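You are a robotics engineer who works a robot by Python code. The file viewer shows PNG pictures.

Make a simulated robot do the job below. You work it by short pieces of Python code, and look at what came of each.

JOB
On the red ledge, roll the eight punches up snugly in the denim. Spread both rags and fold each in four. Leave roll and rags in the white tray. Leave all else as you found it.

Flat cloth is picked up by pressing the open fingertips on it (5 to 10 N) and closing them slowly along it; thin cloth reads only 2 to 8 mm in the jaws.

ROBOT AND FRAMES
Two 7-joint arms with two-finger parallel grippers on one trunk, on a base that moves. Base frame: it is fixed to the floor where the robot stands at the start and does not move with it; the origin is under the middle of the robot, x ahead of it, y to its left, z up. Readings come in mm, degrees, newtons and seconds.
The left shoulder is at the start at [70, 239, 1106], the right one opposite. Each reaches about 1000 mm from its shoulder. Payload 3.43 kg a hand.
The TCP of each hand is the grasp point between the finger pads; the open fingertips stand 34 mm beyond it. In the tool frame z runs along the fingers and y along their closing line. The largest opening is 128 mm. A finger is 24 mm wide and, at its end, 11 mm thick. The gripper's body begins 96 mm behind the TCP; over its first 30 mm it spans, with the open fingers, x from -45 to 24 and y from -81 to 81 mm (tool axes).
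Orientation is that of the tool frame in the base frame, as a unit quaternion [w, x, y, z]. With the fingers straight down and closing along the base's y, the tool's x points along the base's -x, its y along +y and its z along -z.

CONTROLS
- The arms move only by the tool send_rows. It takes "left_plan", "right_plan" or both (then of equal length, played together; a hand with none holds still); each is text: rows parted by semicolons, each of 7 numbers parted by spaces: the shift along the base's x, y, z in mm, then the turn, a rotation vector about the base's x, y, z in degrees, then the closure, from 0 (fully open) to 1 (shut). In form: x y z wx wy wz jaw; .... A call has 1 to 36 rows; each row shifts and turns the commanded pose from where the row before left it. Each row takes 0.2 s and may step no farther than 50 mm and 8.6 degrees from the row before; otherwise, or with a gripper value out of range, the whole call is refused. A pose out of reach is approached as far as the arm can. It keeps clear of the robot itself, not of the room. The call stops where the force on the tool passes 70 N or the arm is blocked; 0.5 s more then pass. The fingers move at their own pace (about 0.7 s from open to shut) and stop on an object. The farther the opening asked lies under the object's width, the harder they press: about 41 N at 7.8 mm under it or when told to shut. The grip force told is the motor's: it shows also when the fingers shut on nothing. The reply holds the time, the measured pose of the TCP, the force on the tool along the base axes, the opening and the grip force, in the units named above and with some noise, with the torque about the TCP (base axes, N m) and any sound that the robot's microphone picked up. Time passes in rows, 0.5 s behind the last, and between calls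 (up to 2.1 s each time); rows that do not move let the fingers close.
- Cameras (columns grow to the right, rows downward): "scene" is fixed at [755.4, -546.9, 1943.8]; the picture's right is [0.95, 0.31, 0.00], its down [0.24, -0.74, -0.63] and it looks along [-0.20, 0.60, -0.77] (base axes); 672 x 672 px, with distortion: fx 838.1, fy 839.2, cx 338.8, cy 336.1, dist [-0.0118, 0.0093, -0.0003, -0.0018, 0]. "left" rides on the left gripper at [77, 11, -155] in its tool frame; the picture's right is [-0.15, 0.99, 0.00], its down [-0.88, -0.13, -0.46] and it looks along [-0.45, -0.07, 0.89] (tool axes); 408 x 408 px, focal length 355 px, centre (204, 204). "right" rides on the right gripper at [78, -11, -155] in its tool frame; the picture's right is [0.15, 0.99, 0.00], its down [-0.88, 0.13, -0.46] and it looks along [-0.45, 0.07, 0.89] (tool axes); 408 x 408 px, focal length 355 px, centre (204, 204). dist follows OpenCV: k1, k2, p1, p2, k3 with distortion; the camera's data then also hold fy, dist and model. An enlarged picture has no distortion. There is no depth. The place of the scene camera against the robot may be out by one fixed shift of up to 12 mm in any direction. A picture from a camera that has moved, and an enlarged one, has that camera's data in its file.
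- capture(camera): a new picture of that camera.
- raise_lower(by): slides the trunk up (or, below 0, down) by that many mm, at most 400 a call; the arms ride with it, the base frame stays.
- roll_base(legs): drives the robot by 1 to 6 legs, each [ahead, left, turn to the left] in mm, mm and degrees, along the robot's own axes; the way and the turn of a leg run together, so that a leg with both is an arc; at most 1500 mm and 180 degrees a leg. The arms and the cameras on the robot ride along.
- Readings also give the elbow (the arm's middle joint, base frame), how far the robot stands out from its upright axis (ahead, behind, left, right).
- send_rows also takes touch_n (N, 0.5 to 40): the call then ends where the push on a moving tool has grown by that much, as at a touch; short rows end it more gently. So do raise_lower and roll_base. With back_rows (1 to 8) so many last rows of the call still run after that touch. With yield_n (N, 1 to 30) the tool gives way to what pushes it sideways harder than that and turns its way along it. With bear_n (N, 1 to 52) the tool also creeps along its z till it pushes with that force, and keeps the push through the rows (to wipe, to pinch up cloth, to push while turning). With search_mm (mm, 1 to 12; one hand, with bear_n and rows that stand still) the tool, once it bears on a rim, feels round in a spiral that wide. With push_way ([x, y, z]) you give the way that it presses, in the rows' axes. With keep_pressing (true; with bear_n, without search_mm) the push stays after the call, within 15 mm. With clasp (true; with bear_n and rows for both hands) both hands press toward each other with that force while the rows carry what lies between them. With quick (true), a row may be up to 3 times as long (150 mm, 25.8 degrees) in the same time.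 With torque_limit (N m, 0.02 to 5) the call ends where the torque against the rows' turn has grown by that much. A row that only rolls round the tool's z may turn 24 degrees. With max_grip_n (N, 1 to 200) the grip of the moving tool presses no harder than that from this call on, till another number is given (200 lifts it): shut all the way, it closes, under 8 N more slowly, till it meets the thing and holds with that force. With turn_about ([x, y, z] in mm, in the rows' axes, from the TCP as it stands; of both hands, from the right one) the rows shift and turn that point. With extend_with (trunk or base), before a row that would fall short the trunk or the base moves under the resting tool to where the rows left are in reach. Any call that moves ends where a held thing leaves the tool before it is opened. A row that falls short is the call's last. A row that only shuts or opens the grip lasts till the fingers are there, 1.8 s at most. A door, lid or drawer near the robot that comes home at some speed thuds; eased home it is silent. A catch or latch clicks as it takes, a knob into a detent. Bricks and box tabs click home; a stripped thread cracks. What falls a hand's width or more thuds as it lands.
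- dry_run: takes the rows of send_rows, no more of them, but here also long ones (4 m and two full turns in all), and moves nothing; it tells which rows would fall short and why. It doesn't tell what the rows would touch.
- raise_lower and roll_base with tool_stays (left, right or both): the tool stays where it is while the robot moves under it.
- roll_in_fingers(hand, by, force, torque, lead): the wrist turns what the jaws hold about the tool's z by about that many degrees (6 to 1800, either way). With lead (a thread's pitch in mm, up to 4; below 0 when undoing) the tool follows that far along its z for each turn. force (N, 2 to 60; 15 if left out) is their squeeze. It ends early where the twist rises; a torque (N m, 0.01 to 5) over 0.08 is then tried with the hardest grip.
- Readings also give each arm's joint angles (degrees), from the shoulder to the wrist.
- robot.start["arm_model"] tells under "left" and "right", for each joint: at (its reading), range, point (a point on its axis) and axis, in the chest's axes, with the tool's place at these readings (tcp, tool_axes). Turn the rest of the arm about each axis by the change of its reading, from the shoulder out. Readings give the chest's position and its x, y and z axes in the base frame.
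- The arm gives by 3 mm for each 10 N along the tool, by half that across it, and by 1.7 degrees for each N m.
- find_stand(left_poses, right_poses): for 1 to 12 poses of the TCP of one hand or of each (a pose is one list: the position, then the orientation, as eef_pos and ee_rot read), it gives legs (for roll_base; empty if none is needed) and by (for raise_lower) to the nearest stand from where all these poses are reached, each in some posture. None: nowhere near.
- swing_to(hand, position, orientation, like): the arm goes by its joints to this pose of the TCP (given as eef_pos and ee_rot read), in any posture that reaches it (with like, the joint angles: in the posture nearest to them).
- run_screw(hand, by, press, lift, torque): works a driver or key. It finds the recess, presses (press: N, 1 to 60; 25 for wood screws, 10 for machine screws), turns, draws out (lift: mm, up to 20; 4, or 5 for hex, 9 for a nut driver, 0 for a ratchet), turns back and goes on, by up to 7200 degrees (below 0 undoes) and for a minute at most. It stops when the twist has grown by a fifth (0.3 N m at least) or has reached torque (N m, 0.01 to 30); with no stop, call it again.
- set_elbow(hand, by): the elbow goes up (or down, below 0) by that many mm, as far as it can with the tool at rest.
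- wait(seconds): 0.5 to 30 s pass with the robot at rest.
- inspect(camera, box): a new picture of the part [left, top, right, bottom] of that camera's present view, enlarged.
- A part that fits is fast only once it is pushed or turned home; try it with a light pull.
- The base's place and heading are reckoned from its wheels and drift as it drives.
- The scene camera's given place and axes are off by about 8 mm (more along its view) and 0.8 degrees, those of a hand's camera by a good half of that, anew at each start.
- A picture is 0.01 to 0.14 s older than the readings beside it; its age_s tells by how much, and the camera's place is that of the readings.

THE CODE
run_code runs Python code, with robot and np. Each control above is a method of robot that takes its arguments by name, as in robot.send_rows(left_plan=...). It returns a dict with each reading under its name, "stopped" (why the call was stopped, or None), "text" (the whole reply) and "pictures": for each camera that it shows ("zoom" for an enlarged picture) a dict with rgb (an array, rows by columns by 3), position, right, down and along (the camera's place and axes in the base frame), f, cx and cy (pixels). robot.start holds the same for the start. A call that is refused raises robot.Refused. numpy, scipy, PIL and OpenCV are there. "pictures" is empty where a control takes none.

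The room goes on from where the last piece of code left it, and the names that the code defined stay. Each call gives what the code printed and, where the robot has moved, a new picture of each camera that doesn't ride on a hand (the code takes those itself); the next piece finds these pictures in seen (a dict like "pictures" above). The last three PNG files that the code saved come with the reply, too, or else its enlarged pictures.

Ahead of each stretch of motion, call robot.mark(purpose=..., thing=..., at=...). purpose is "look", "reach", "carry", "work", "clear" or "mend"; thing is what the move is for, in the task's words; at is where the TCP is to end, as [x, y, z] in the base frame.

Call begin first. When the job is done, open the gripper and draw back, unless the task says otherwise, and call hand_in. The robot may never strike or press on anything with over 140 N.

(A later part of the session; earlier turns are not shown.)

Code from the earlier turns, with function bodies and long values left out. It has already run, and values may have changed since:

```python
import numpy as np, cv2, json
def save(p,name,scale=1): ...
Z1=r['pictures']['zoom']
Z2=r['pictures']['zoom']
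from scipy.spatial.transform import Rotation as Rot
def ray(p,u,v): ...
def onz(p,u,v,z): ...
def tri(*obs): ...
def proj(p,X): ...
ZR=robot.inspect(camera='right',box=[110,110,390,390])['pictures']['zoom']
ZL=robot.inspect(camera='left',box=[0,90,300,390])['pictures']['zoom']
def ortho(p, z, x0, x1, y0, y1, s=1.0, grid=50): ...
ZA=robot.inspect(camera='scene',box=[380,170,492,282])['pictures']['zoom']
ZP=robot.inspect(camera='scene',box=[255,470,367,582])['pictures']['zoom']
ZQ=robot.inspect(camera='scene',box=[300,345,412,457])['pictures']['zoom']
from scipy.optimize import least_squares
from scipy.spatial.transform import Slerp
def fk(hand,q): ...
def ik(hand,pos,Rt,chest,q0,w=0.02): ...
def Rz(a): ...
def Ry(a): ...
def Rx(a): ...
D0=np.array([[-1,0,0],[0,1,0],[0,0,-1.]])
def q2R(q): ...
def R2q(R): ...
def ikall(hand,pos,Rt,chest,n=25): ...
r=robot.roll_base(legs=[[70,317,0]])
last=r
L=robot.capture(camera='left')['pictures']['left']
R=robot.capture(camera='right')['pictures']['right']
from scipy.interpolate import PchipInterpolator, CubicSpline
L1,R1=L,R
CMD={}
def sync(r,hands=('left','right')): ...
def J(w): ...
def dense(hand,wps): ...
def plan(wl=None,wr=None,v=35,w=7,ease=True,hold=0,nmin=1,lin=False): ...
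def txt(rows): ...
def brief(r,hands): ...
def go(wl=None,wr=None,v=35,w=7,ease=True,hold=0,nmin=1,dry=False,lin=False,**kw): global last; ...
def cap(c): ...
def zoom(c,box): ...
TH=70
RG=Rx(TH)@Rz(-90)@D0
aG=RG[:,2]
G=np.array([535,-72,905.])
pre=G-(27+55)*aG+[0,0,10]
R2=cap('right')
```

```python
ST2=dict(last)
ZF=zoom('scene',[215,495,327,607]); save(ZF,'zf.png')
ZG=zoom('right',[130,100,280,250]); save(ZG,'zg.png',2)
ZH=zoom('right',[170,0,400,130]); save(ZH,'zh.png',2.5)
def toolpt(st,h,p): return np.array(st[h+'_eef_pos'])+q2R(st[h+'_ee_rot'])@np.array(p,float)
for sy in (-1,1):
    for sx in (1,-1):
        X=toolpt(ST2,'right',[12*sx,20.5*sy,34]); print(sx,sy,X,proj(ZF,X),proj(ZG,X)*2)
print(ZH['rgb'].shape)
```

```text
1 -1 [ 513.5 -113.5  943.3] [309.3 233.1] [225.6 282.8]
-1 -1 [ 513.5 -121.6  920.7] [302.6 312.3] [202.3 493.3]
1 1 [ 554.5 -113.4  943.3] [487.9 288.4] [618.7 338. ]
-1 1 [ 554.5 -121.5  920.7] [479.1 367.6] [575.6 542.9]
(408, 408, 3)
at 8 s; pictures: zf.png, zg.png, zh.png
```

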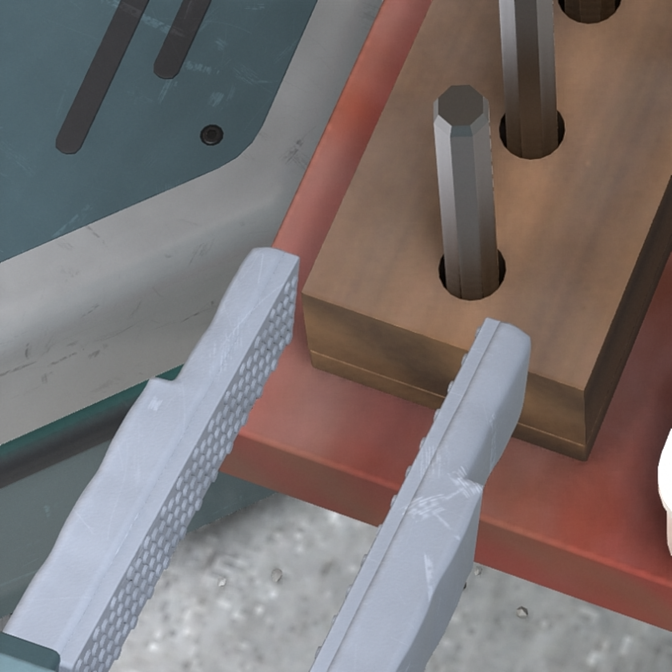

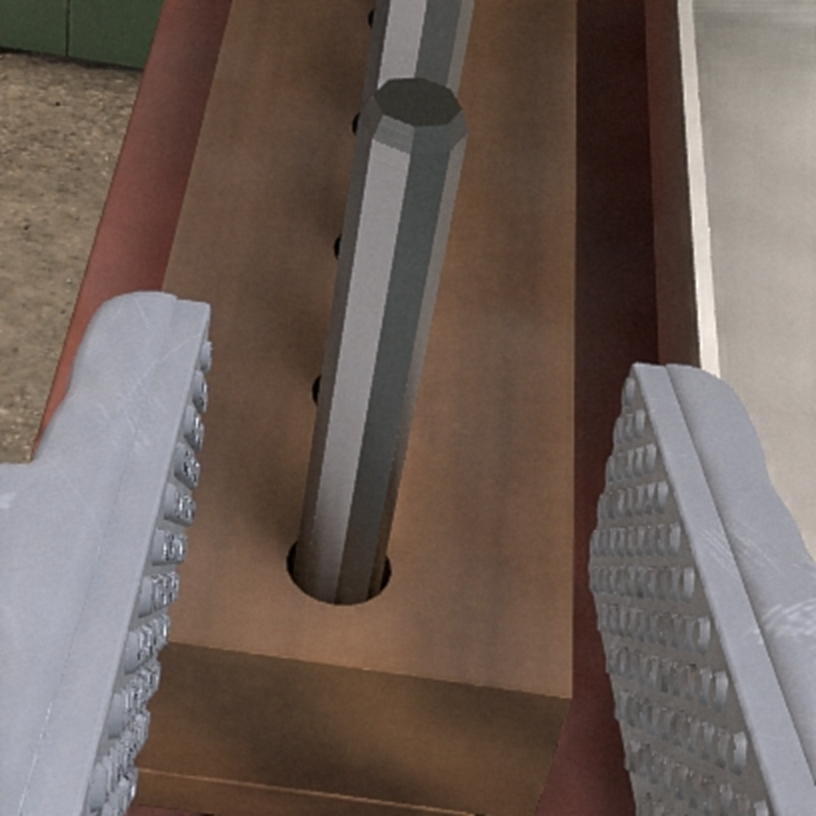

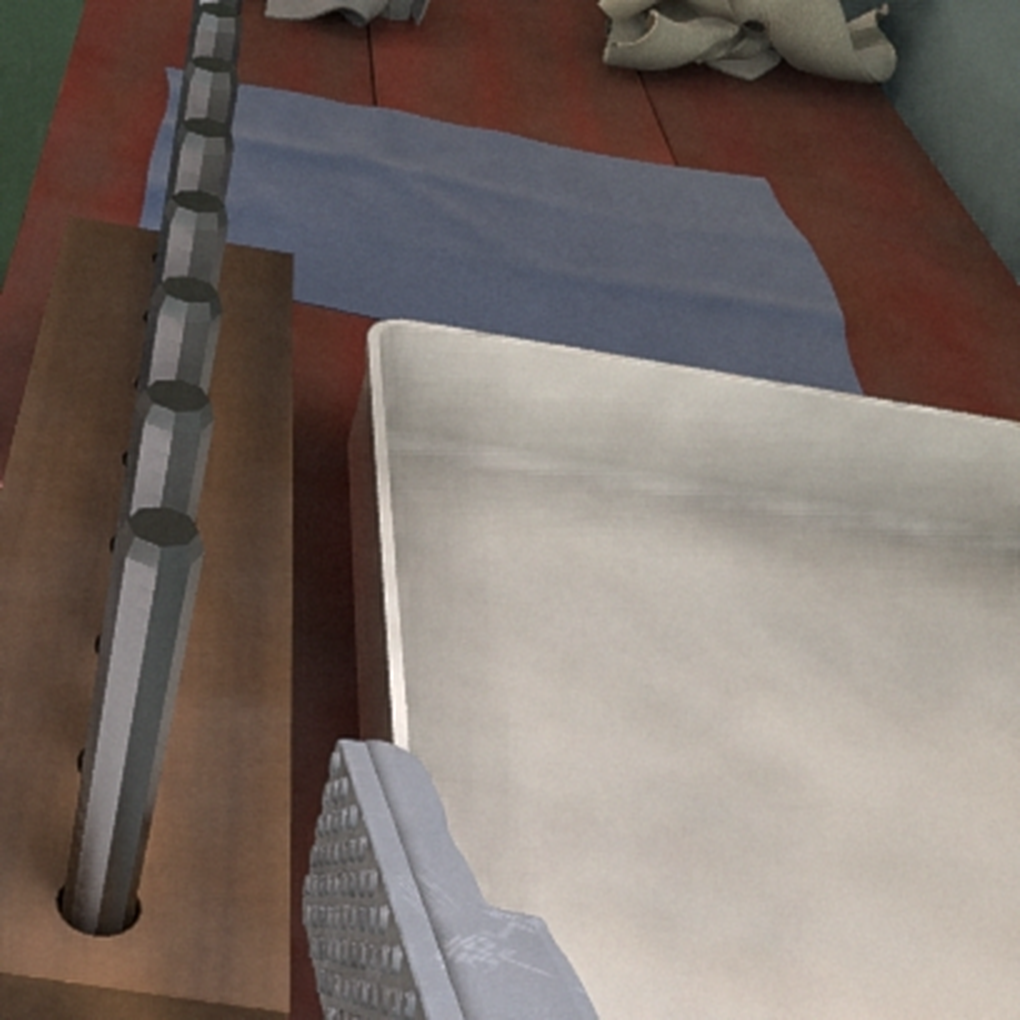

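```python
ST0=robot.start
ST1={'left_eef_pos':[558.7,722.3,1106.4],'left_ee_rot':[0.0,-0.003,1.0,-0.003],'right_eef_pos':[511.4,307.6,1109.3],'right_ee_rot':[-0.001,-0.001,1.0,-0.001]}
L0=dict(ZL,f=355.1,cx=204.,cy=204.);R0=dict(ZR,f=355.1,cx=204.,cy=204.)
OBS=[] # name, cam kind, picture, u, v, sigma px, stand
def ob(kind,p,sc,sig,stand,**pts):
    for n,(u,v) in pts.items(): OBS.append((n,kind,p,u/sc,v/sc,sig,stand))
ob('scene',Z2,1,1.5,1,d1=(72,306),d2=(447,412),d3=(380,641))
ob('scene',Z1,1,1.5,1,d4=(392,104),p3=(265,349),l1=(97,604))
ob('scene',ZF,1,2,1,p1=(461,105),s1=(303,293),s2=(583,390))
ob('scene',ZP,1,2,1,p2=(286,111))
ob('scene',ZQ,1,2,1,p8=(346,104),p7=(296,219),p6=(244,337),p5=(189,460),p4=(133,588),s3=(487,272),s4=(238,199))
ob('scene',ZA,1,2,1,l2=(226,129),a1=(523,144),a2=(89,407))
ob('left',L0,1.5,0.8,0,d1=(389,171),d2=(399,423),d3=(211,438),d4=(153,197))
ob('left',L1,1.5,0.8,1,l2=(317,37),a1=(357,169),a2=(122,57))
ob('right',R0,1.5,0.8,0,l1=(180,165),s1=(194,213),p1=(196,303),p2=(253,311),p3=(309,319),p4=(364,327),p5=(417,335),p6=(469,343))
ob('right',R1,1.5,0.8,1,d1=(495,199),d2=(410,444),d3=(220,414),d4=(260,153),p8=(121,199),p7=(56,188),s3=(178,207),s4=(186,122))
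ob('right',ZH,2.5,1,1,d1=(165,67),d2=(767,178),p1=(163,525),p2=(178,395),p3=(188,289),p4=(197,201),p5=(206,127),p6=(212,64),p7=(218,8),s3=(294,254),s4=(68,218))
ob('right',ZG,2,1.5,1,p1=(417,102),s2=(573,698))
KNOWN=[]
def kn(kind,p,sc,sig,X,uv): KNOWN.append((kind,p,uv[0]/sc,uv[1]/sc,sig,X))
kn('scene',ZF,1,3,toolpt(ST2,'right',[12,-21.8,34]),(298,256));kn('scene',ZF,1,3,toolpt(ST2,'right',[12,21.8,34]),(486,319));kn('scene',ZF,1,3,toolpt(ST2,'right',[-12,-21.8,34]),(293,337))
kn('right',ZG,2,2,toolpt(ST2,'right',[12,-21.8,34]),(210,304));kn('right',ZG,2,2,toolpt(ST2,'right',[12,21.8,34]),(634,364))
kn('right',R1,1.5,1.2,toolpt(ST1,'right',[12,-65.2,34]),(129,217));kn('right',R1,1.5,1.2,toolpt(ST1,'right',[12,65.2,34]),(485,267))
kn('left',L1,1.5,1.2,toolpt(ST1,'left',[12,-65.2,34]),(126,253));kn('left',L1,1.5,1.2,toolpt(ST1,'left',[12,65.2,34]),(476,199))
CAL={k:np.zeros(6) for k in ('scene','left','right')}
def fix(p,kind,c=None,drift=None):
    c=CAL[kind] if c is None else c
    A=np.array([p['right'],p['down'],p['along']]).T
    q=dict(p);pos=np.array(p['position'])+A@c[:3];A=A@Rot.from_rotvec(np.radians(c[3:])).as_matrix()
    if drift is not None:
        Rd=Rz(drift[2]);pos=Rd@pos+[drift[0],drift[1],0];A=Rd@A
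    q.update(position=pos,right=A[:,0],down=A[:,1],along=A[:,2]);return q
def BA():
    names=sorted({o[0] for o in OBS})
    X0=np.array([tri(*[(o[2],o[3],o[4]) for o in OBS if o[0]==n])[0] for n in names])
    def res(x):
        c=dict(scene=x[:6],left=x[6:12],right=x[12:18]);dr=x[18:21];X=dict(zip(names,x[21:].reshape(-1,3)))
        r=[x[:3]/[6,6,9],x[3:6]/0.6,x[6:9]/3,x[9:12]/0.4,x[12:15]/3,x[15:18]/0.4,dr/[3,3,0.3]]
        for n,k,p,u,v,s,st in OBS: r.append((proj(fix(p,k,c[k],dr if st==0 else None),X[n])-[u,v])/s)
        for k,p,u,v,s,Xk in KNOWN: r.append((proj(fix(p,k,c[k]),Xk)-[u,v])/s)
        return np.concatenate(r)
    s=least_squares(res,np.r_[np.zeros(21),X0.ravel()],loss='soft_l1')
    x=s.x;CAL.update(scene=x[:6],left=x[6:12],right=x[12:18])
    print({k:np.round(v,2).tolist() for k,v in CAL.items()},x[18:21],'rms',np.sqrt(np.mean(s.fun**2)),np.abs(s.fun).max())
    return dict(zip(names,x[21:].reshape(-1,3)))
PT=BA()
for k,v in PT.items(): print(k,v)
```

```text
{'scene': [1.15, -2.66, 2.51, 0.15, -0.14, -0.46], 'left': [0.7, -0.51, 2.65, -0.69, 0.07, 0.09], 'right': [-0.94, -2.3, 5.95, 0.29, 0.26, -0.0]} [0.  1.8 0. ] rms 0.8766561095943105 8.5869660261082
a1 [589.2 759.6 826.8]
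a2 [485.2 594.9 822.7]
d1 [528.1 471.3 821.5]
d2 [796.5 463.2 820. ]
d3 [788.4 262.2 820.3]
d4 [522.1 273.3 820.6]
l1 [ 472.8 -105.   817.1]
l2 [491.4 740.4 821.4]
p1 [531.7 -67.1 940.1]
p2 [532.6 -28.8 939.9]
p3 [533.    9.5 939.7]
p4 [533.5  47.4 939.7]
p5 [534.3  85.1 939.9]
p6 [535.1 123.  939.8]
p7 [536.  160.5 940.4]
p8 [537.  198.8 940.6]
s1 [496.2 -85.5 859.2]
s2 [566.3 -88.2 861.5]
s3 [571.7 217.7 858.9]
s4 [501.2 220.  857.7]
at 8 s; pictures: none, as the robot has not moved
```

```python
OBS=[o for o in OBS if o[0]!='s3']
PT=BA(); print({k:np.round(PT[k],1).tolist() for k in ['d1','d2','d3','d4','p1','p8']})
def omask(p,z=821,box=(450,920,180,560),s=2):
    im=ortho(p,z,*box,s=s,grid=0).astype(int); return im,(im[...,2]>im[...,0]+12)&(im[...,2]>im[...,1]+5)
im,m=omask(fix(Z2,'scene')); im2,m2=omask(fix(R1,'right'))
for y in (280,300,330,360,390,420,450):
    c=int((560-y)*2); a=np.where(m2[:,c])[0]; b=np.where(m[60:,c])[0]+60; print(y,920-a.min()/2,920-a.max()/2,'|',920-b.min()/2)
for x in (540,600,660,700,750,780):
    a=np.where(m2[int((920-x)*2),100:])[0]+100; print('x',x,560-a.min()/2,560-a.max()/2)
TH=78;RG=Rx(TH)@Rz(-90)@D0; aG=RG[:,2]; ZG_=903
def gpose(i): p=PT['p%d'%i]; return np.array([p[0],p[1],ZG_])-27.5*aG
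print(gpose(1))
```

```text
{'scene': [1.23, -2.41, 2.17, 0.17, -0.14, -0.46], 'left': [0.66, -0.52, 2.64, -0.69, 0.08, 0.12], 'right': [-1.0, -2.2, 5.86, 0.32, 0.27, 0.03]} [0.2 1.7 0.1] rms 0.5339858523538811 1.9545754237367665
{'d1': [528.2, 471.4, 821.8], 'd2': [796.6, 463.2, 820.2], 'd3': [788.4, 262.3, 820.3], 'd4': [522.0, 273.4, 820.7], 'p1': [531.7, -67.0, 940.1], 'p8': [536.9, 198.9, 940.7]}
280 788.0 522.0 | 788.5
300 790.0 524.5 | 790.5
330 796.0 526.5 | 796.0
360 799.0 527.0 | 799.5
390 799.0 528.5 | 799.0
420 795.5 531.0 | 796.0
450 795.0 531.5 | 795.5
x 540 470.0 272.5
x 600 466.0 268.5
x 660 462.0 260.5
x 700 457.0 259.0
x 750 455.5 261.5
x 780 458.0 262.0
[531.7 -93.9 908.7]
at 8 s; pictures: none, as the robot has not moved
```

```python
g=gpose(1)
robot.mark(purpose='reach',thing='first punch',at=g.tolist())
go(wr=[(g-22*aG+[0,0,3],RG,J(30)),(g,RG,J(26))],v=22)
go(wr=[(None,None,1.0)],max_grip_n=40)
robot.mark(purpose='carry',thing='first punch',at=(g+[0,0,62]).tolist())
go(wr=[(g+[0,0,62],RG,1.0)],v=20)
R3=cap('right'); save(R3,'r.png',2)
ST3=dict(last)
ZF2=zoom('scene',[225,440,365,580]); save(ZF2,'zf.png')
```

```text
t=9.3 stopped=None
 right pos [530.4 -94.5 909.7] err [-1.3 -0.6  1. ] [-0.2 -0.1  0.1] F [0.9, -5.4, 1.1] T [0.05, 0.04, 0.19] w 27.2 g 0.0 q [  74   84  -95   93  -11   77 -109] el [213.0, -345.0, 1083.0]
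 right joints allow a turn about the tool's z of: [280.0, -60.0]
t=10.1 stopped=None
 right pos [530.6 -94.4 909.8] err [-1.1 -0.5  1.1] [-0.1 -0.   0.2] F [0.9, -5.0, 1.1] T [0.05, 0.0, 0.13] w 11.9 g 41.5 q [  74   84  -95   93  -11   77 -109] el [213.0, -345.0, 1083.0]
 right joints allow a turn about the tool's z of: [280.0, -60.0]
t=11.5 stopped=None
 right pos [530.5 -94.5 972.1] err [-1.2 -0.6  1.4] [0.1 0.2 0.2] F [0.7, -4.9, -0.4] T [0.1, 0.05, 0.16] w 11.9 g 40.7 q [  78   86  -90   96  -12   78 -100] el [199.0, -348.0, 1094.0]
 right joints allow a turn about the tool's z of: [270.0, -70.0]
at 11 s; pictures: scene, r.png, zf.png
```

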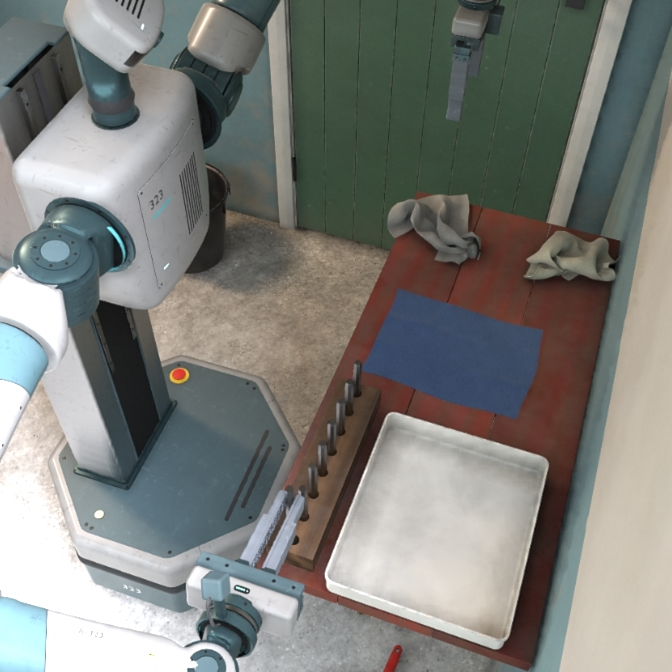

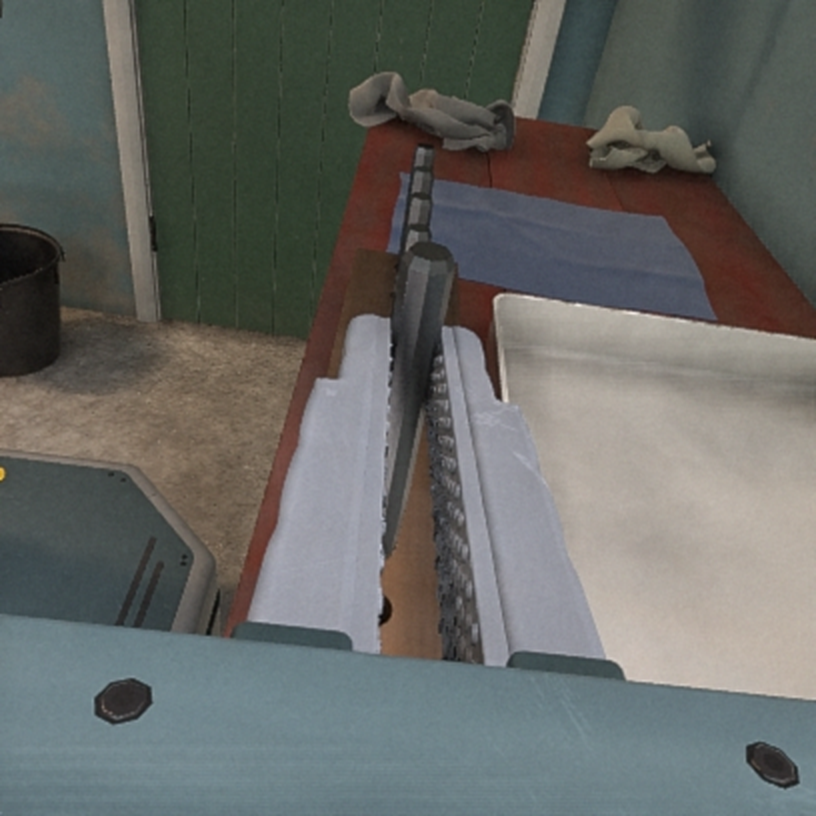

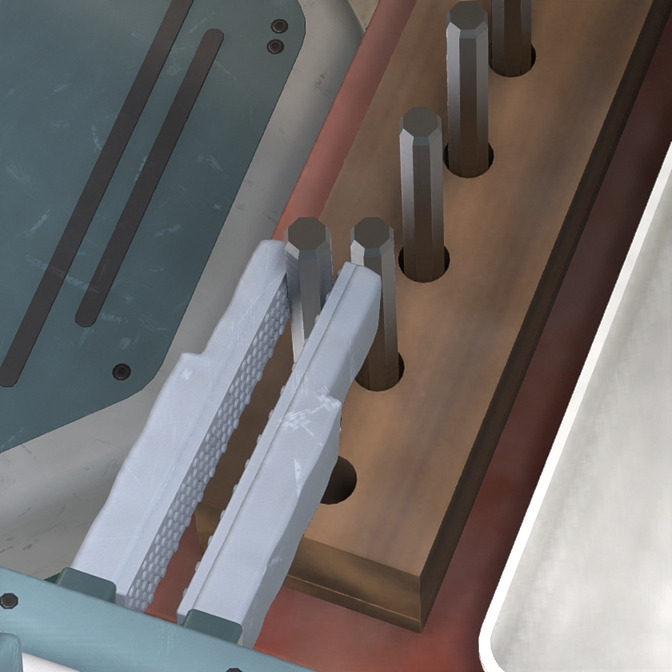

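```python
YAW=-2.0
def tcp(pt,Rm,off=(0,0,27.5)): return np.array(pt,float)-Rm@np.array(off,float)
def RT(th,yaw=0): return Rz(yaw)@Rx(th)@Rz(-90)@D0
RP=RT(TH-90,YAW)
wps=[(tcp([580,-45,990],RT(62)),RT(62),1),(tcp([660,170,965],RT(20,-1)),RT(20,-1),1),(tcp([702,365,890],RP),RP,1),(tcp([704,381,850],RP),RP,1)]
go(wr=wps,dry=True)
robot.mark(purpose='carry',thing='first punch',at=tcp([704,381,832],RP).tolist())
go(wr=wps,v=40,w=8)
R4=cap('right'); save(R4,'r.png',2); ST4=dict(last)
Z4=zoom('scene',[400,270,560,430]); save(Z4,'z.png')
```

```text
19 rows: every row is in reach
t=16.1 stopped=None
 right pos [703.6 385.9 877.5] err [-0.6 -0.8  0.6] [-0.2  0.1  0. ] F [-0.4, -0.5, -0.2] T [0.13, -0.07, 0.01] w 11.9 g 41.2 q [ 102   -3 -109   71  -76   87  -17] el [559.0, 135.0, 1183.0]
 right joints allow a turn about the tool's z of: [200.0, -150.0]
at 16 s; pictures: scene, r.png, z.png
```

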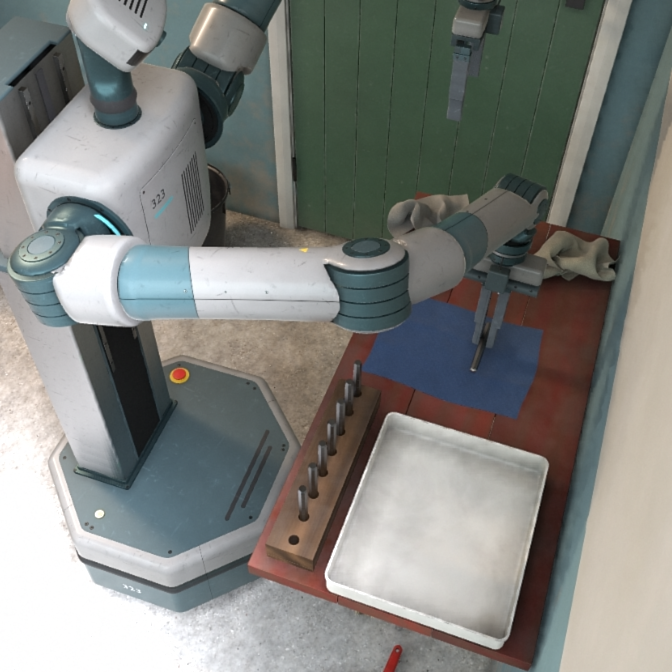

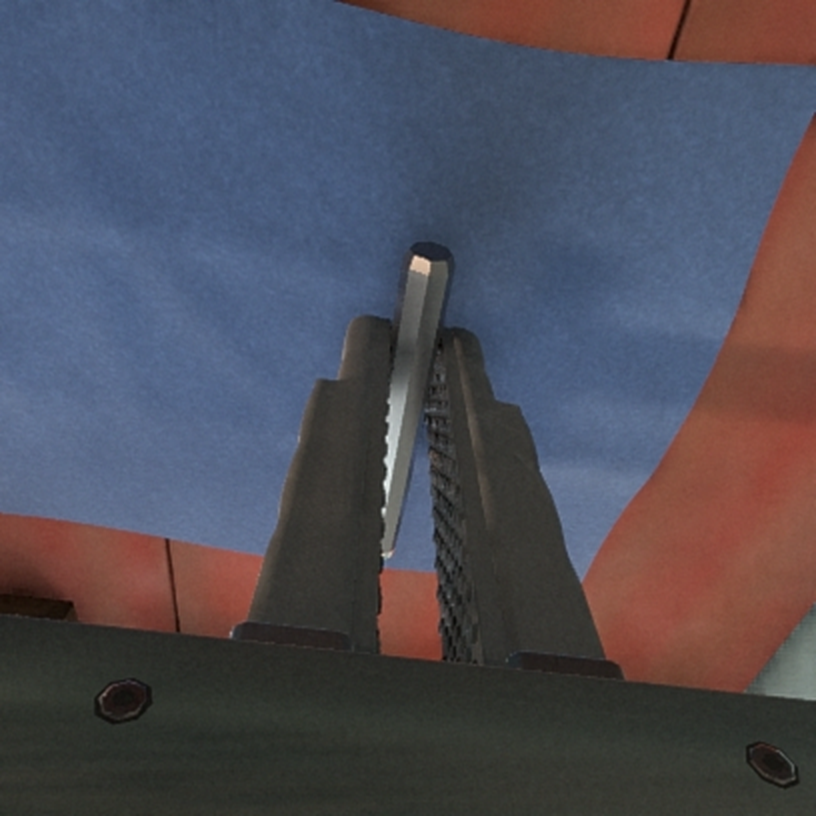

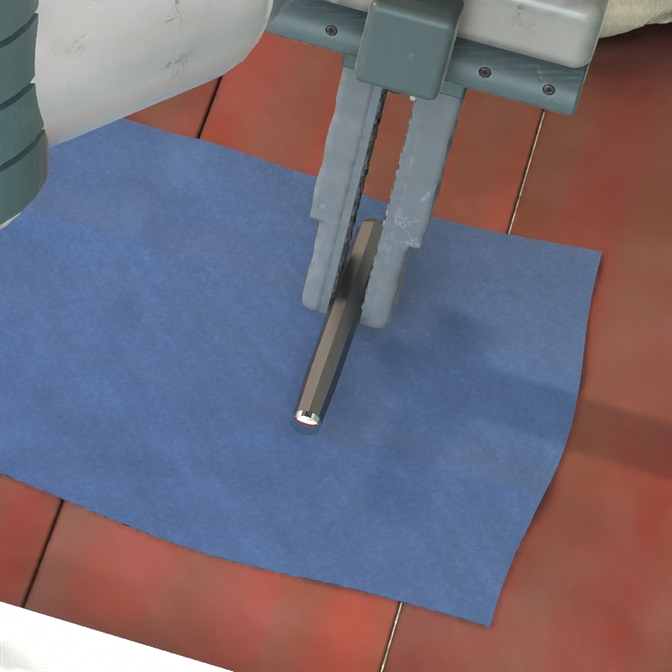

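```python
print(onz(fix(Z4,'scene'),307,424,850),onz(fix(Z4,'scene'),372,219,855),onz(fix(R4,'right'),429/2,256/2,852),onz(fix(R4,'right'),388/2,555/2,855))
go(wr=[(tcp([704,381,827],RP),RP,1)],v=5,touch_n=3)
print('axis z',toolpt(last,'right',[0,0,27.5]),'corner',toolpt(last,'right',[12,0,34]),toolpt(last,'right',[-12,0,34]))
```

```text
[701.5 310.1 850. ] [703.2 417.2 855. ] [704.  415.4 852. ] [704.4 307.8 855. ]
t=18.2 stopped=stopped in row 7 (right hand): the force on the tool changed by as much as was asked; the commanded pose now lies on the row's line, as far along as the tool got
 right pos [703.1 386.  856.9] err [-1.1 -0.7  3. ] [-0.2 -0.   0. ] F [0.1, 0.4, 1.5] T [0.05, -0.06, 0.0] w 11.9 g 40.9 q [ 100   -4 -110   71  -77   86  -17] el [561.0, 136.0, 1171.0]
 right joints allow a turn about the tool's z of: [200.0, -150.0] | stopped in row 7 (right hand): the force on the tool changed by as much as was asked; the commanded pose now lies on the row's line, as far along as the tool got
axis z [702.9 380.2 830. ] corner [703.3 390.6 821.1] [702.5 367.1 826.2]
at 18 s; pictures: scene
```

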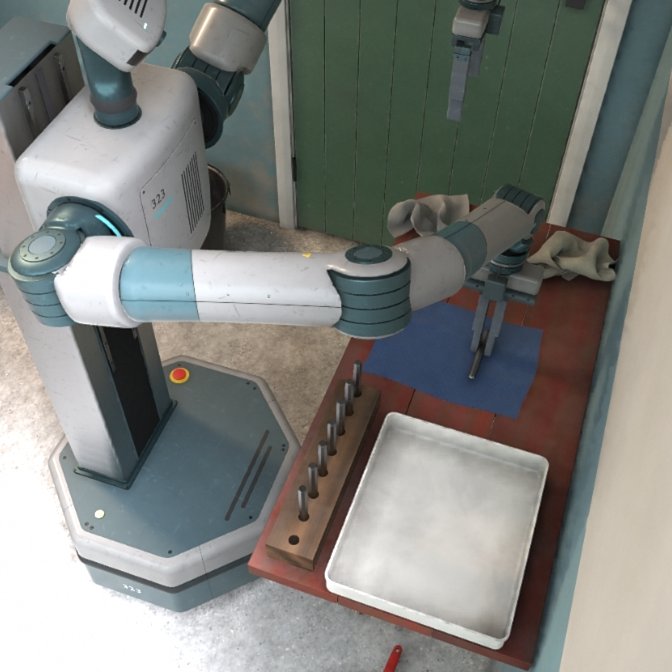

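```python
def wp(pt,Rm,j,off=(0,0,27.5)): return (tcp(pt,Rm,off),Rm,j)
def gpt(hand='right',off=(0,0,27.5)): return CMD[hand][0]+CMD[hand][1]@np.array(off,float)
def release(w=18):
    robot.mark(purpose='clear',thing='punch on the denim',at=(CMD['right'][0]+[0,0,40]).tolist())
    go(wr=[(CMD['right'][0]+[0,0,0.7],None,J(w))],hold=0)
def fetch(i):
    p=PT['p%d'%i]+[0.8,0.3,0];c=gpt()
    robot.mark(purpose='reach',thing='punch %d'%i,at=gpose(i).tolist())
    go(wr=[wp(c+[0,-2,35],CMD['right'][1],J(18)),wp([640,(381+p[1])/2-15,960],RT(25),J(28)),wp([556,p[1]-28,962],RT(66),J(28)),wp([p[0],p[1]-30,911],RT(78),J(28)),wp([p[0],p[1],902],RT(78),J(26))],v=[22,42,42,30,18],w=8)
    go(wr=[(None,None,1.0)])
release(); fetch(2)
Z5=zoom('scene',[420,300,532,412]); save(Z5,'z.png')
```

```text
t=18.9 stopped=None
 right pos [703.1 386.6 857.9] err [0.  0.6 0.3] [-0.2  0.2 -0. ] F [-0.4, 0.4, 1.0] T [-0.03, -0.06, 0.01] w 17.7 g 0.0 q [ 100   -4 -110   70  -77   86  -17] el [561.0, 137.0, 1171.0]
 right joints allow a turn about the tool's z of: [200.0, -150.0]
t=23.8 stopped=None
 right pos [533.  -56.5 907.1] err [-0.4 -1.1 -0.6] [ 0.3  0.  -0.2] F [0.7, -4.7, 1.0] T [0.04, 0.03, 0.19] w 27.9 g 0.0 q [  69   83  -90   98  -12   71 -108] el [219.0, -344.0, 1076.0]
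 right joints allow a turn about the tool's z of: [280.0, -60.0]
t=25.1 stopped=None
 right pos [533.  -55.5 907.1] err [-0.4 -0.1 -0.6] [ 0.3 -0.  -0.1] F [0.6, -5.2, 1.3] T [0.0, 0.04, 0.19] w 11.9 g 41.0 q [  69   83  -90   98  -12   71 -108] el [219.0, -344.0, 1076.0]
 right joints allow a turn about the tool's z of: [280.0, -60.0]
at 25 s; pictures: scene, z.png
```

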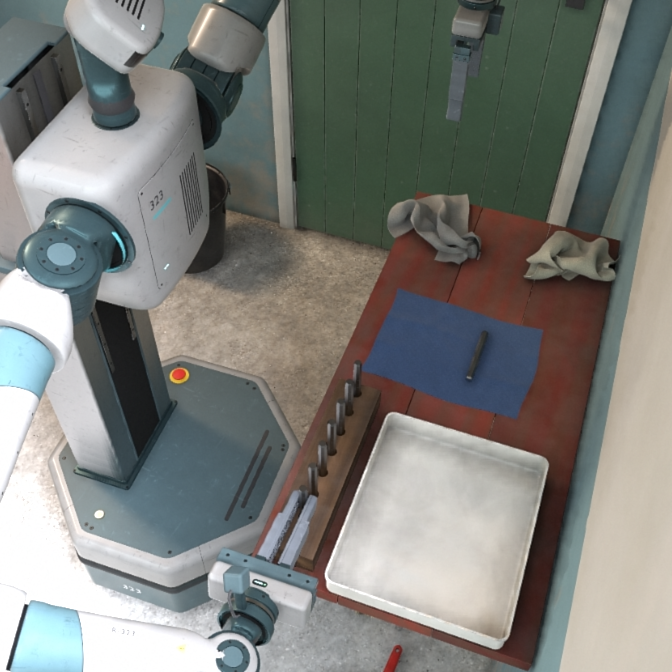

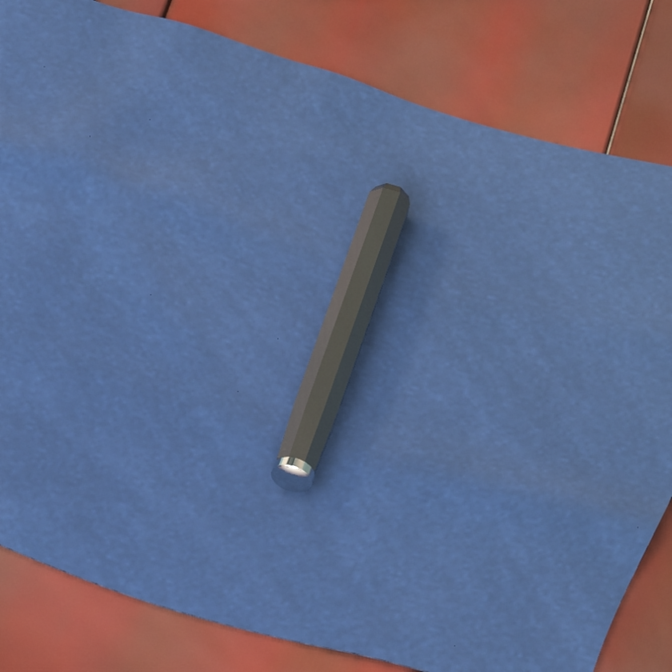

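```python
print(onz(fix(Z5,'scene'),293,475,827.5),onz(fix(Z5,'scene'),388,184,832.5))
def carry(i,x,z,th=-2,y=381,yaw=-1.5):
    c=gpt();Rp=RT(th,yaw)
    robot.mark(purpose='carry',thing='punch %d'%i,at=tcp([x,y,z],Rp).tolist())
    go(wr=[wp(c+[0,0,46],RT(78),1),wp(c+[28,6,80],RT(70),1),wp([655,(c[1]+y)/2+15,968],RT(28,-1),1),wp([x,y-6,z+45],RT(th+2,yaw),1),wp([x,y,z+10],Rp,1),wp([x,y,z],Rp,1)],v=[24,30,42,42,25,10],w=8)
carry(2,690.3,842.5)
R6=cap('right'); save(R6,'r.png',2)
Z6=zoom('scene',[420,300,532,412]); save(Z6,'z.png')
```

```text
[697.4 308.6 827.5] [699.7 415.8 832.5]
t=29.9 stopped=None
 right pos [690.6 382.4 869.6] err [ 0.3  0.4 -0.4] [0.4 0.1 0. ] F [-0.2, -0.4, -0.5] T [0.09, 0.01, 0.0] w 11.9 g 41.0 q [ 102    4 -109   81  -75   76  -15] el [562.0, 83.0, 1189.0]
 right joints allow a turn about the tool's z of: [210.0, -150.0]
at 30 s; pictures: scene, r.png, z.png
```

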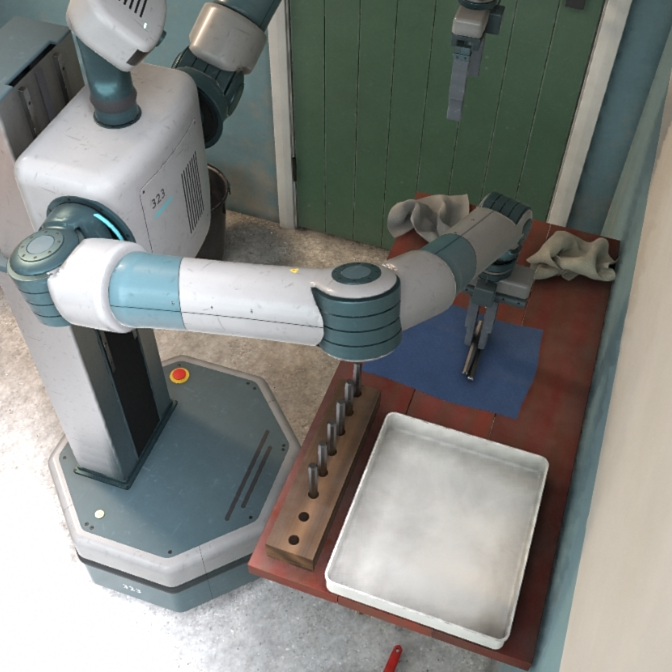

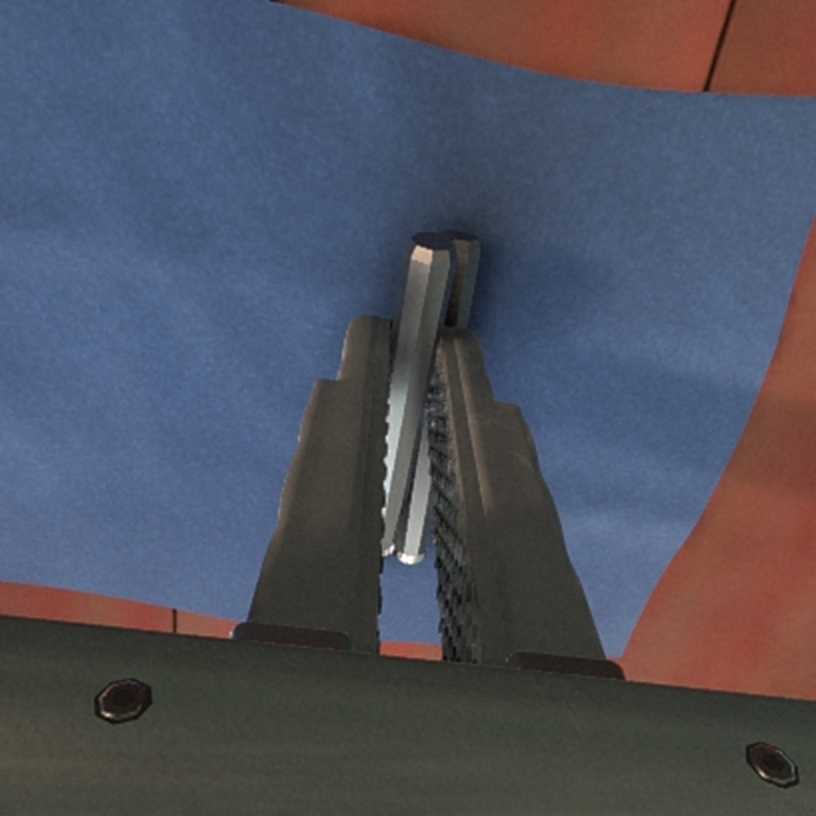

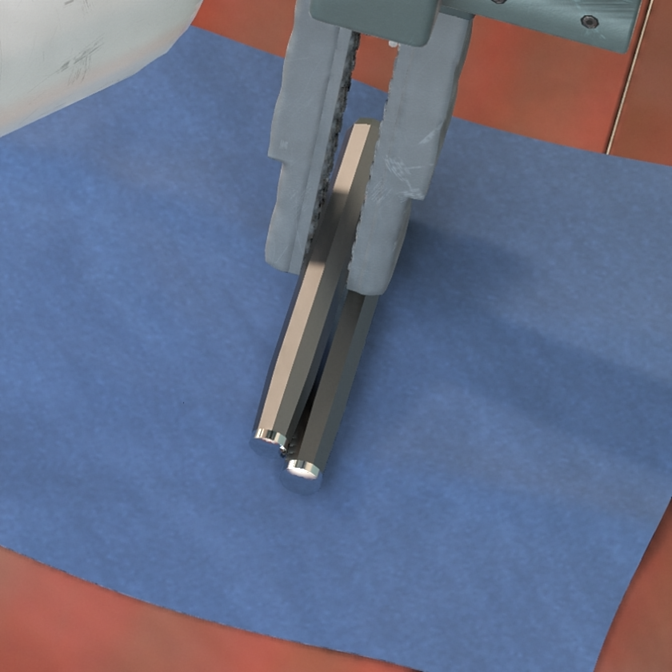

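```python
go(wr=[(CMD['right'][0]+[-3.2,0,-0.5],None,1)])
release(); fetch(3)
Z5=zoom('scene',[420,300,532,412]); save(Z5,'z.png')
```

```text
t=30.5 stopped=None
 right pos [687.4 382.  869.1] err [ 0.3  0.  -0.4] [ 0.4 -0.   0. ] F [0.5, -0.5, -0.4] T [0.11, 0.1, 0.0] w 11.9 g 40.8 q [ 103    4 -109   82  -75   76  -15] el [562.0, 82.0, 1190.0]
 right joints allow a turn about the tool's z of: [210.0, -150.0]
t=31.1 stopped=None
 right pos [687.5 382.5 870.2] err [0.4 0.5 0. ] [0.3 0.1 0. ] F [0.4, -0.8, 0.5] T [0.15, 0.07, -0.01] w 17.7 g 0.1 q [ 103    4 -109   81  -75   76  -15] el [562.0, 83.0, 1190.0]
 right joints allow a turn about the tool's z of: [210.0, -150.0]
t=36.1 stopped=None
 right pos [534.  -16.8 907.5] err [ 0.1  0.3 -0.2] [ 0.1  0.1 -0. ] F [1.1, -4.7, 1.0] T [0.04, 0.05, 0.24] w 27.9 g 0.0 q [  73   82  -94  104  -12   64 -107] el [229.0, -342.0, 1077.0]
 right joints allow a turn about the tool's z of: [290.0, -70.0]
t=36.6 stopped=None
 right pos [533.8 -16.5 907.6] err [-0.1  0.6 -0.1] [0.1 0.1 0.1] F [1.3, -4.3, 1.1] T [0.02, 0.04, 0.26] w 11.9 g 40.9 q [  73   82  -94  104  -12   64 -107] el [229.0, -342.0, 1077.0]
 right joints allow a turn about the tool's z of: [290.0, -70.0]
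at 37 s; pictures: scene, z.png
```

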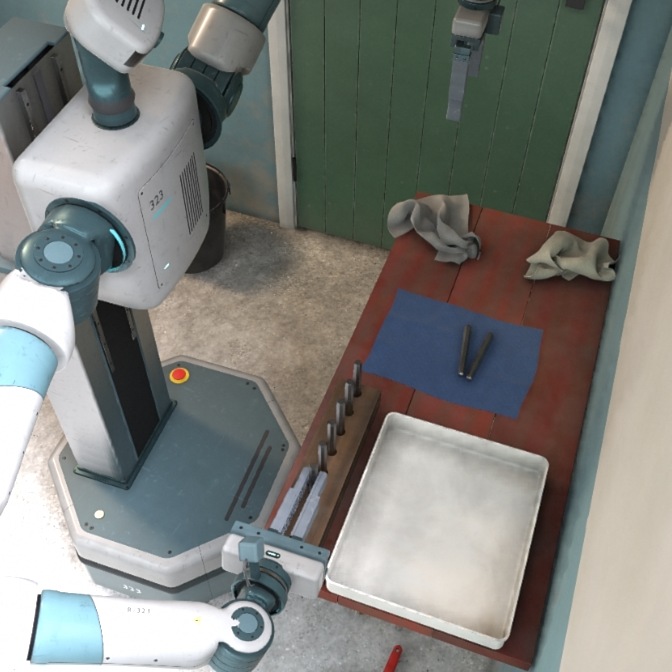

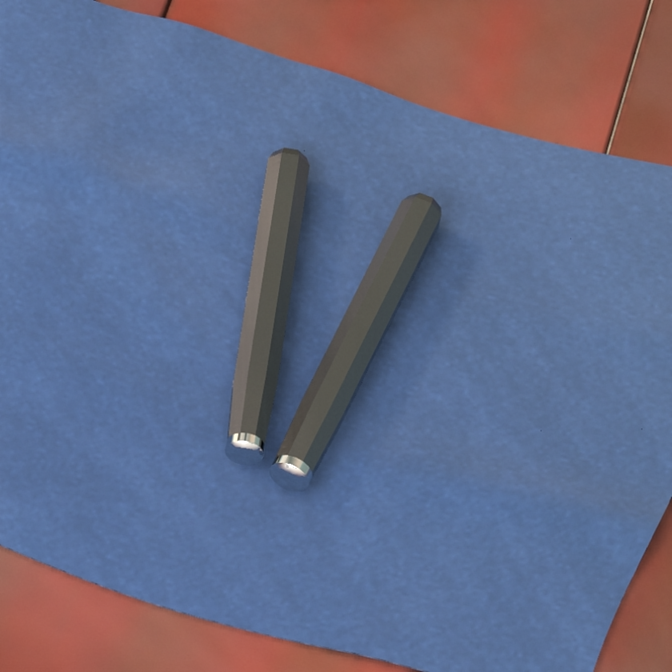

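```python
P=fix(Z5,'scene')
print(onz(P,292,475,827.5),onz(P,421,194,832.5)); print(onz(P,245,451,827.5),onz(P,288,149,832.5))
def carry(i,x0,x,z=831.5,th=-12,y=381,yaw=-2.5):
    c=gpt();Rp=RT(th,yaw)
    robot.mark(purpose='carry',thing='punch %d'%i,at=tcp([x,y,z],Rp).tolist())
    W=[wp(c+[0,0,46],RT(78),1),wp(c+[28,6,80],RT(70),1),wp([x0-30,(c[1]+y)/2+15,968],RT(26,-1),1),wp([x0,y-6,z+50],RT(th+3,yaw),1),wp([x0,y,z+14],Rp,1),wp([x0,y,z],Rp,1)]
    V=[24,30,42,42,25,10]
    if x!=x0: W.append(wp([x,y,z],Rp,1));V.append(6)
    go(wr=W,v=V,w=8)
carry(3,643,660.5)
R6=cap('right'); save(R6,'r.png',2)
Z6=zoom('scene',[420,300,532,412]); save(Z6,'z.png')
```

```text
[697.1 308.6 827.5] [709.6 415.2 832.5]
[682.9 312.4 827.5] [669.4 419.4 832.5]
t=42.4 stopped=None
 right pos [660.5 386.6 858. ] err [-0.2 -0.1 -0.4] [ 0.4  0.1 -0. ] F [-0.6, 0.3, -0.1] T [0.02, -0.06, 0.01] w 11.9 g 40.7 q [ 105   -3 -114   81  -73   81  -10] el [556.0, 129.0, 1201.0]
 right joints allow a turn about the tool's z of: [200.0, -160.0]
at 42 s; pictures: scene, r.png, z.png
```

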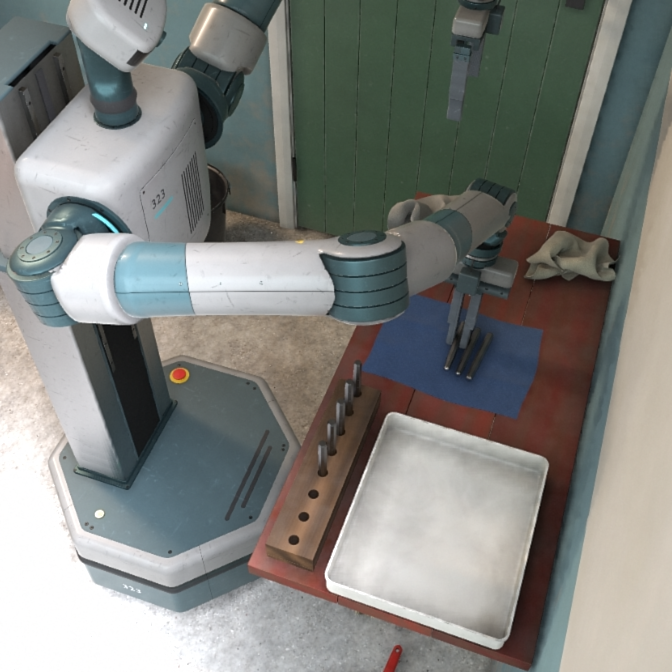

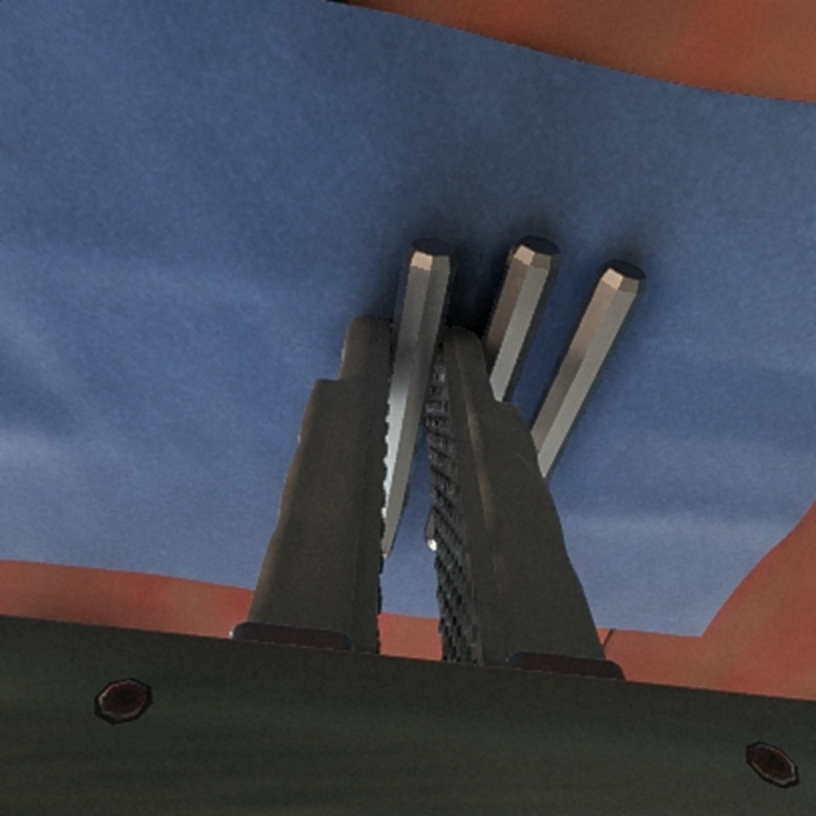

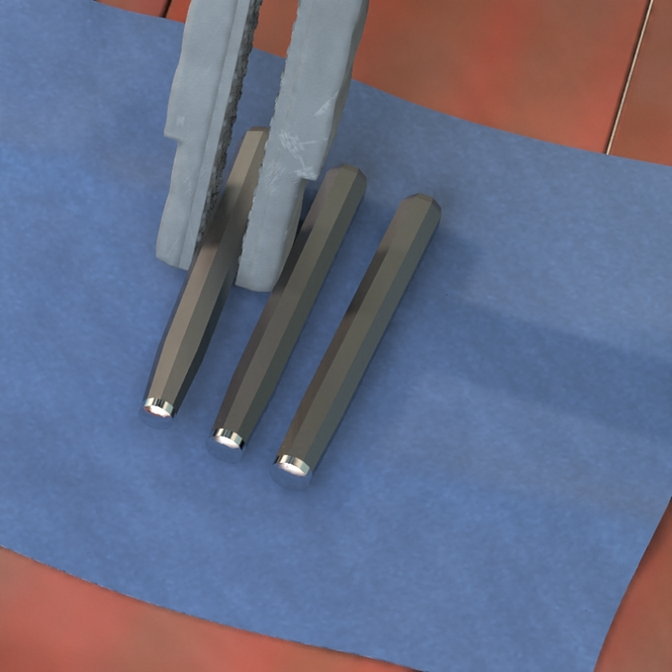

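```python
release(17); fetch(4)
Z5=zoom('scene',[420,300,532,412]); save(Z5,'z0.png')
carry(4,735,712.5)
Z6=zoom('scene',[420,300,532,412]); save(Z6,'z.png')
```

```text
t=42.9 stopped=None
 right pos [660.6 387.2 859. ] err [-0.1  0.5 -0.1] [ 0.3  0.2 -0. ] F [-0.5, 0.1, 0.9] T [0.0, -0.07, 0.0] w 16.7 g 0.0 q [ 105   -3 -114   80  -72   81  -10] el [556.0, 129.0, 1201.0]
 right joints allow a turn about the tool's z of: [200.0, -160.0]
t=48.0 stopped=None
 right pos [534.6  21.1 907.7] err [ 0.2  0.3 -0. ] [ 0.   0.3 -0.1] F [0.9, -4.9, 0.8] T [0.08, 0.03, 0.2] w 27.9 g 0.1 q [  72   80  -93  108  -12   58 -105] el [241.0, -339.0, 1072.0]
 right joints allow a turn about the tool's z of: [290.0, -70.0]
t=48.6 stopped=None
 right pos [534.4  20.7 907.7] err [ 0.  -0.1 -0. ] [ 0.3 -0.  -0.1] F [1.0, -5.1, 3.0] T [-0.05, 0.01, 0.18] w 11.9 g 40.8 q [  72   80  -93  108  -12   58 -105] el [240.0, -339.0, 1072.0]
 right joints allow a turn about the tool's z of: [290.0, -70.0]
t=54.2 stopped=None
 right pos [712.7 386.9 858. ] err [-0.   0.2 -0.4] [ 0.3  0.4 -0.3] F [-0.1, 0.1, -0.2] T [0.07, -0.04, 0.0] w 11.9 g 40.9 q [ 105   -6 -119   68  -68   80  -21] el [553.0, 154.0, 1200.1]
 right joints allow a turn about the tool's z of: [200.0, -150.0]
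at 54 s; pictures: scene, z0.png, z.png
```

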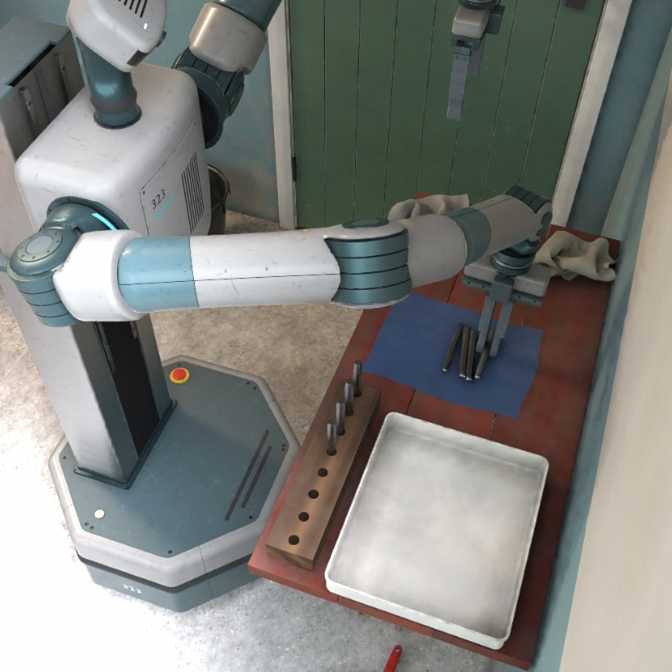

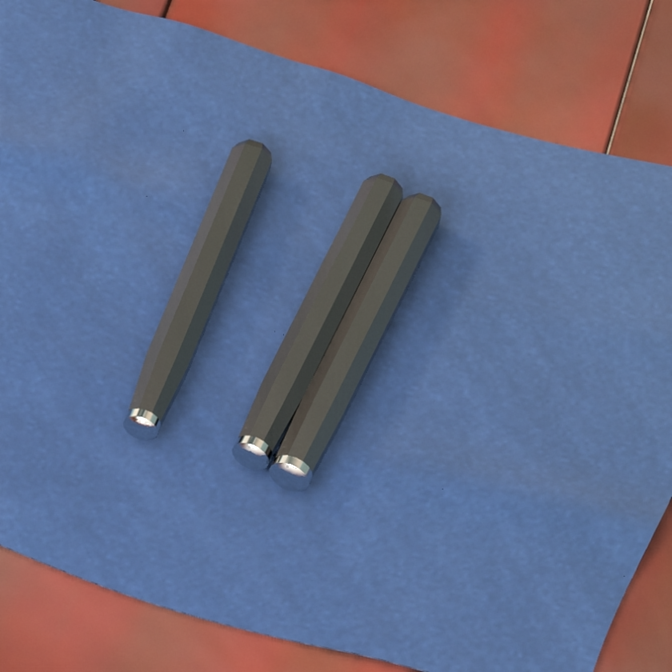

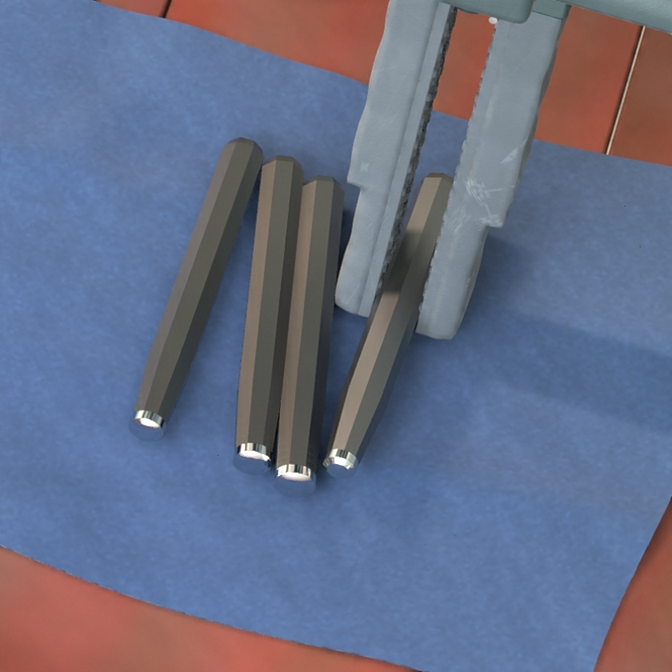

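```python
release(17)
Rv=RT(0,-2)
TIP=(0,0,34)
robot.mark(purpose='work',thing='gather the punches on the denim',at=[683,362,857.5])
c=gpt(off=TIP)
go(wr=[wp(c+[0,0,17],RT(-10,-2),J(18),TIP),wp([690,366,846],RT(-3,-2),J(92),TIP),wp([684,362,838],Rv,J(92),TIP),wp([684,362,823.8],Rv,J(92),TIP)],v=[12,8,8,8])
Z5=zoom('scene',[420,300,532,412]); save(Z5,'z0.png')
go(wr=[wp([683,362,823.8],Rv,J(44),TIP)],nmin=8,max_grip_n=8)
Z6=zoom('scene',[420,300,532,412]); save(Z6,'z.png')
R6=cap('right'); save(R6,'r.png',2)
```

```text
t=55.0 stopped=None
 right pos [712.4 386.9 858.9] err [-0.3  0.2 -0.2] [ 0.2  0.4 -0.3] F [-0.5, -0.2, 0.8] T [0.04, -0.02, -0.01] w 16.7 g 0.2 q [ 105   -6 -119   68  -67   80  -21] el [553.0, 154.0, 1200.1]
 right joints allow a turn about the tool's z of: [200.0, -150.0]
t=57.3 stopped=None
 right pos [683.9 361.9 857.7] err [-0.1 -0.1 -0.1] [ 0.1  0.2 -0.1] F [0.1, -0.3, 0.6] T [0.06, 0.02, 0.0] w 91.5 g 0.1 q [ 106    6 -116   86  -71   68  -15] el [557.0, 67.0, 1212.0]
 right joints allow a turn about the tool's z of: [210.0, -160.0]
t=60.9 stopped=None
 right pos [682.2 361.9 857.3] err [-0.8 -0.1 -0.5] [ 0.2  0.2 -0.1] F [0.3, -1.5, 0.8] T [0.15, 0.17, 0.02] w 47.6 g 10.9 q [ 106    5 -116   86  -70   67  -15] el [556.0, 67.0, 1214.0]
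 right joints allow a turn about the tool's z of: [210.0, -160.0]
at 61 s; pictures: scene, z0.png, z.png, r.png
```

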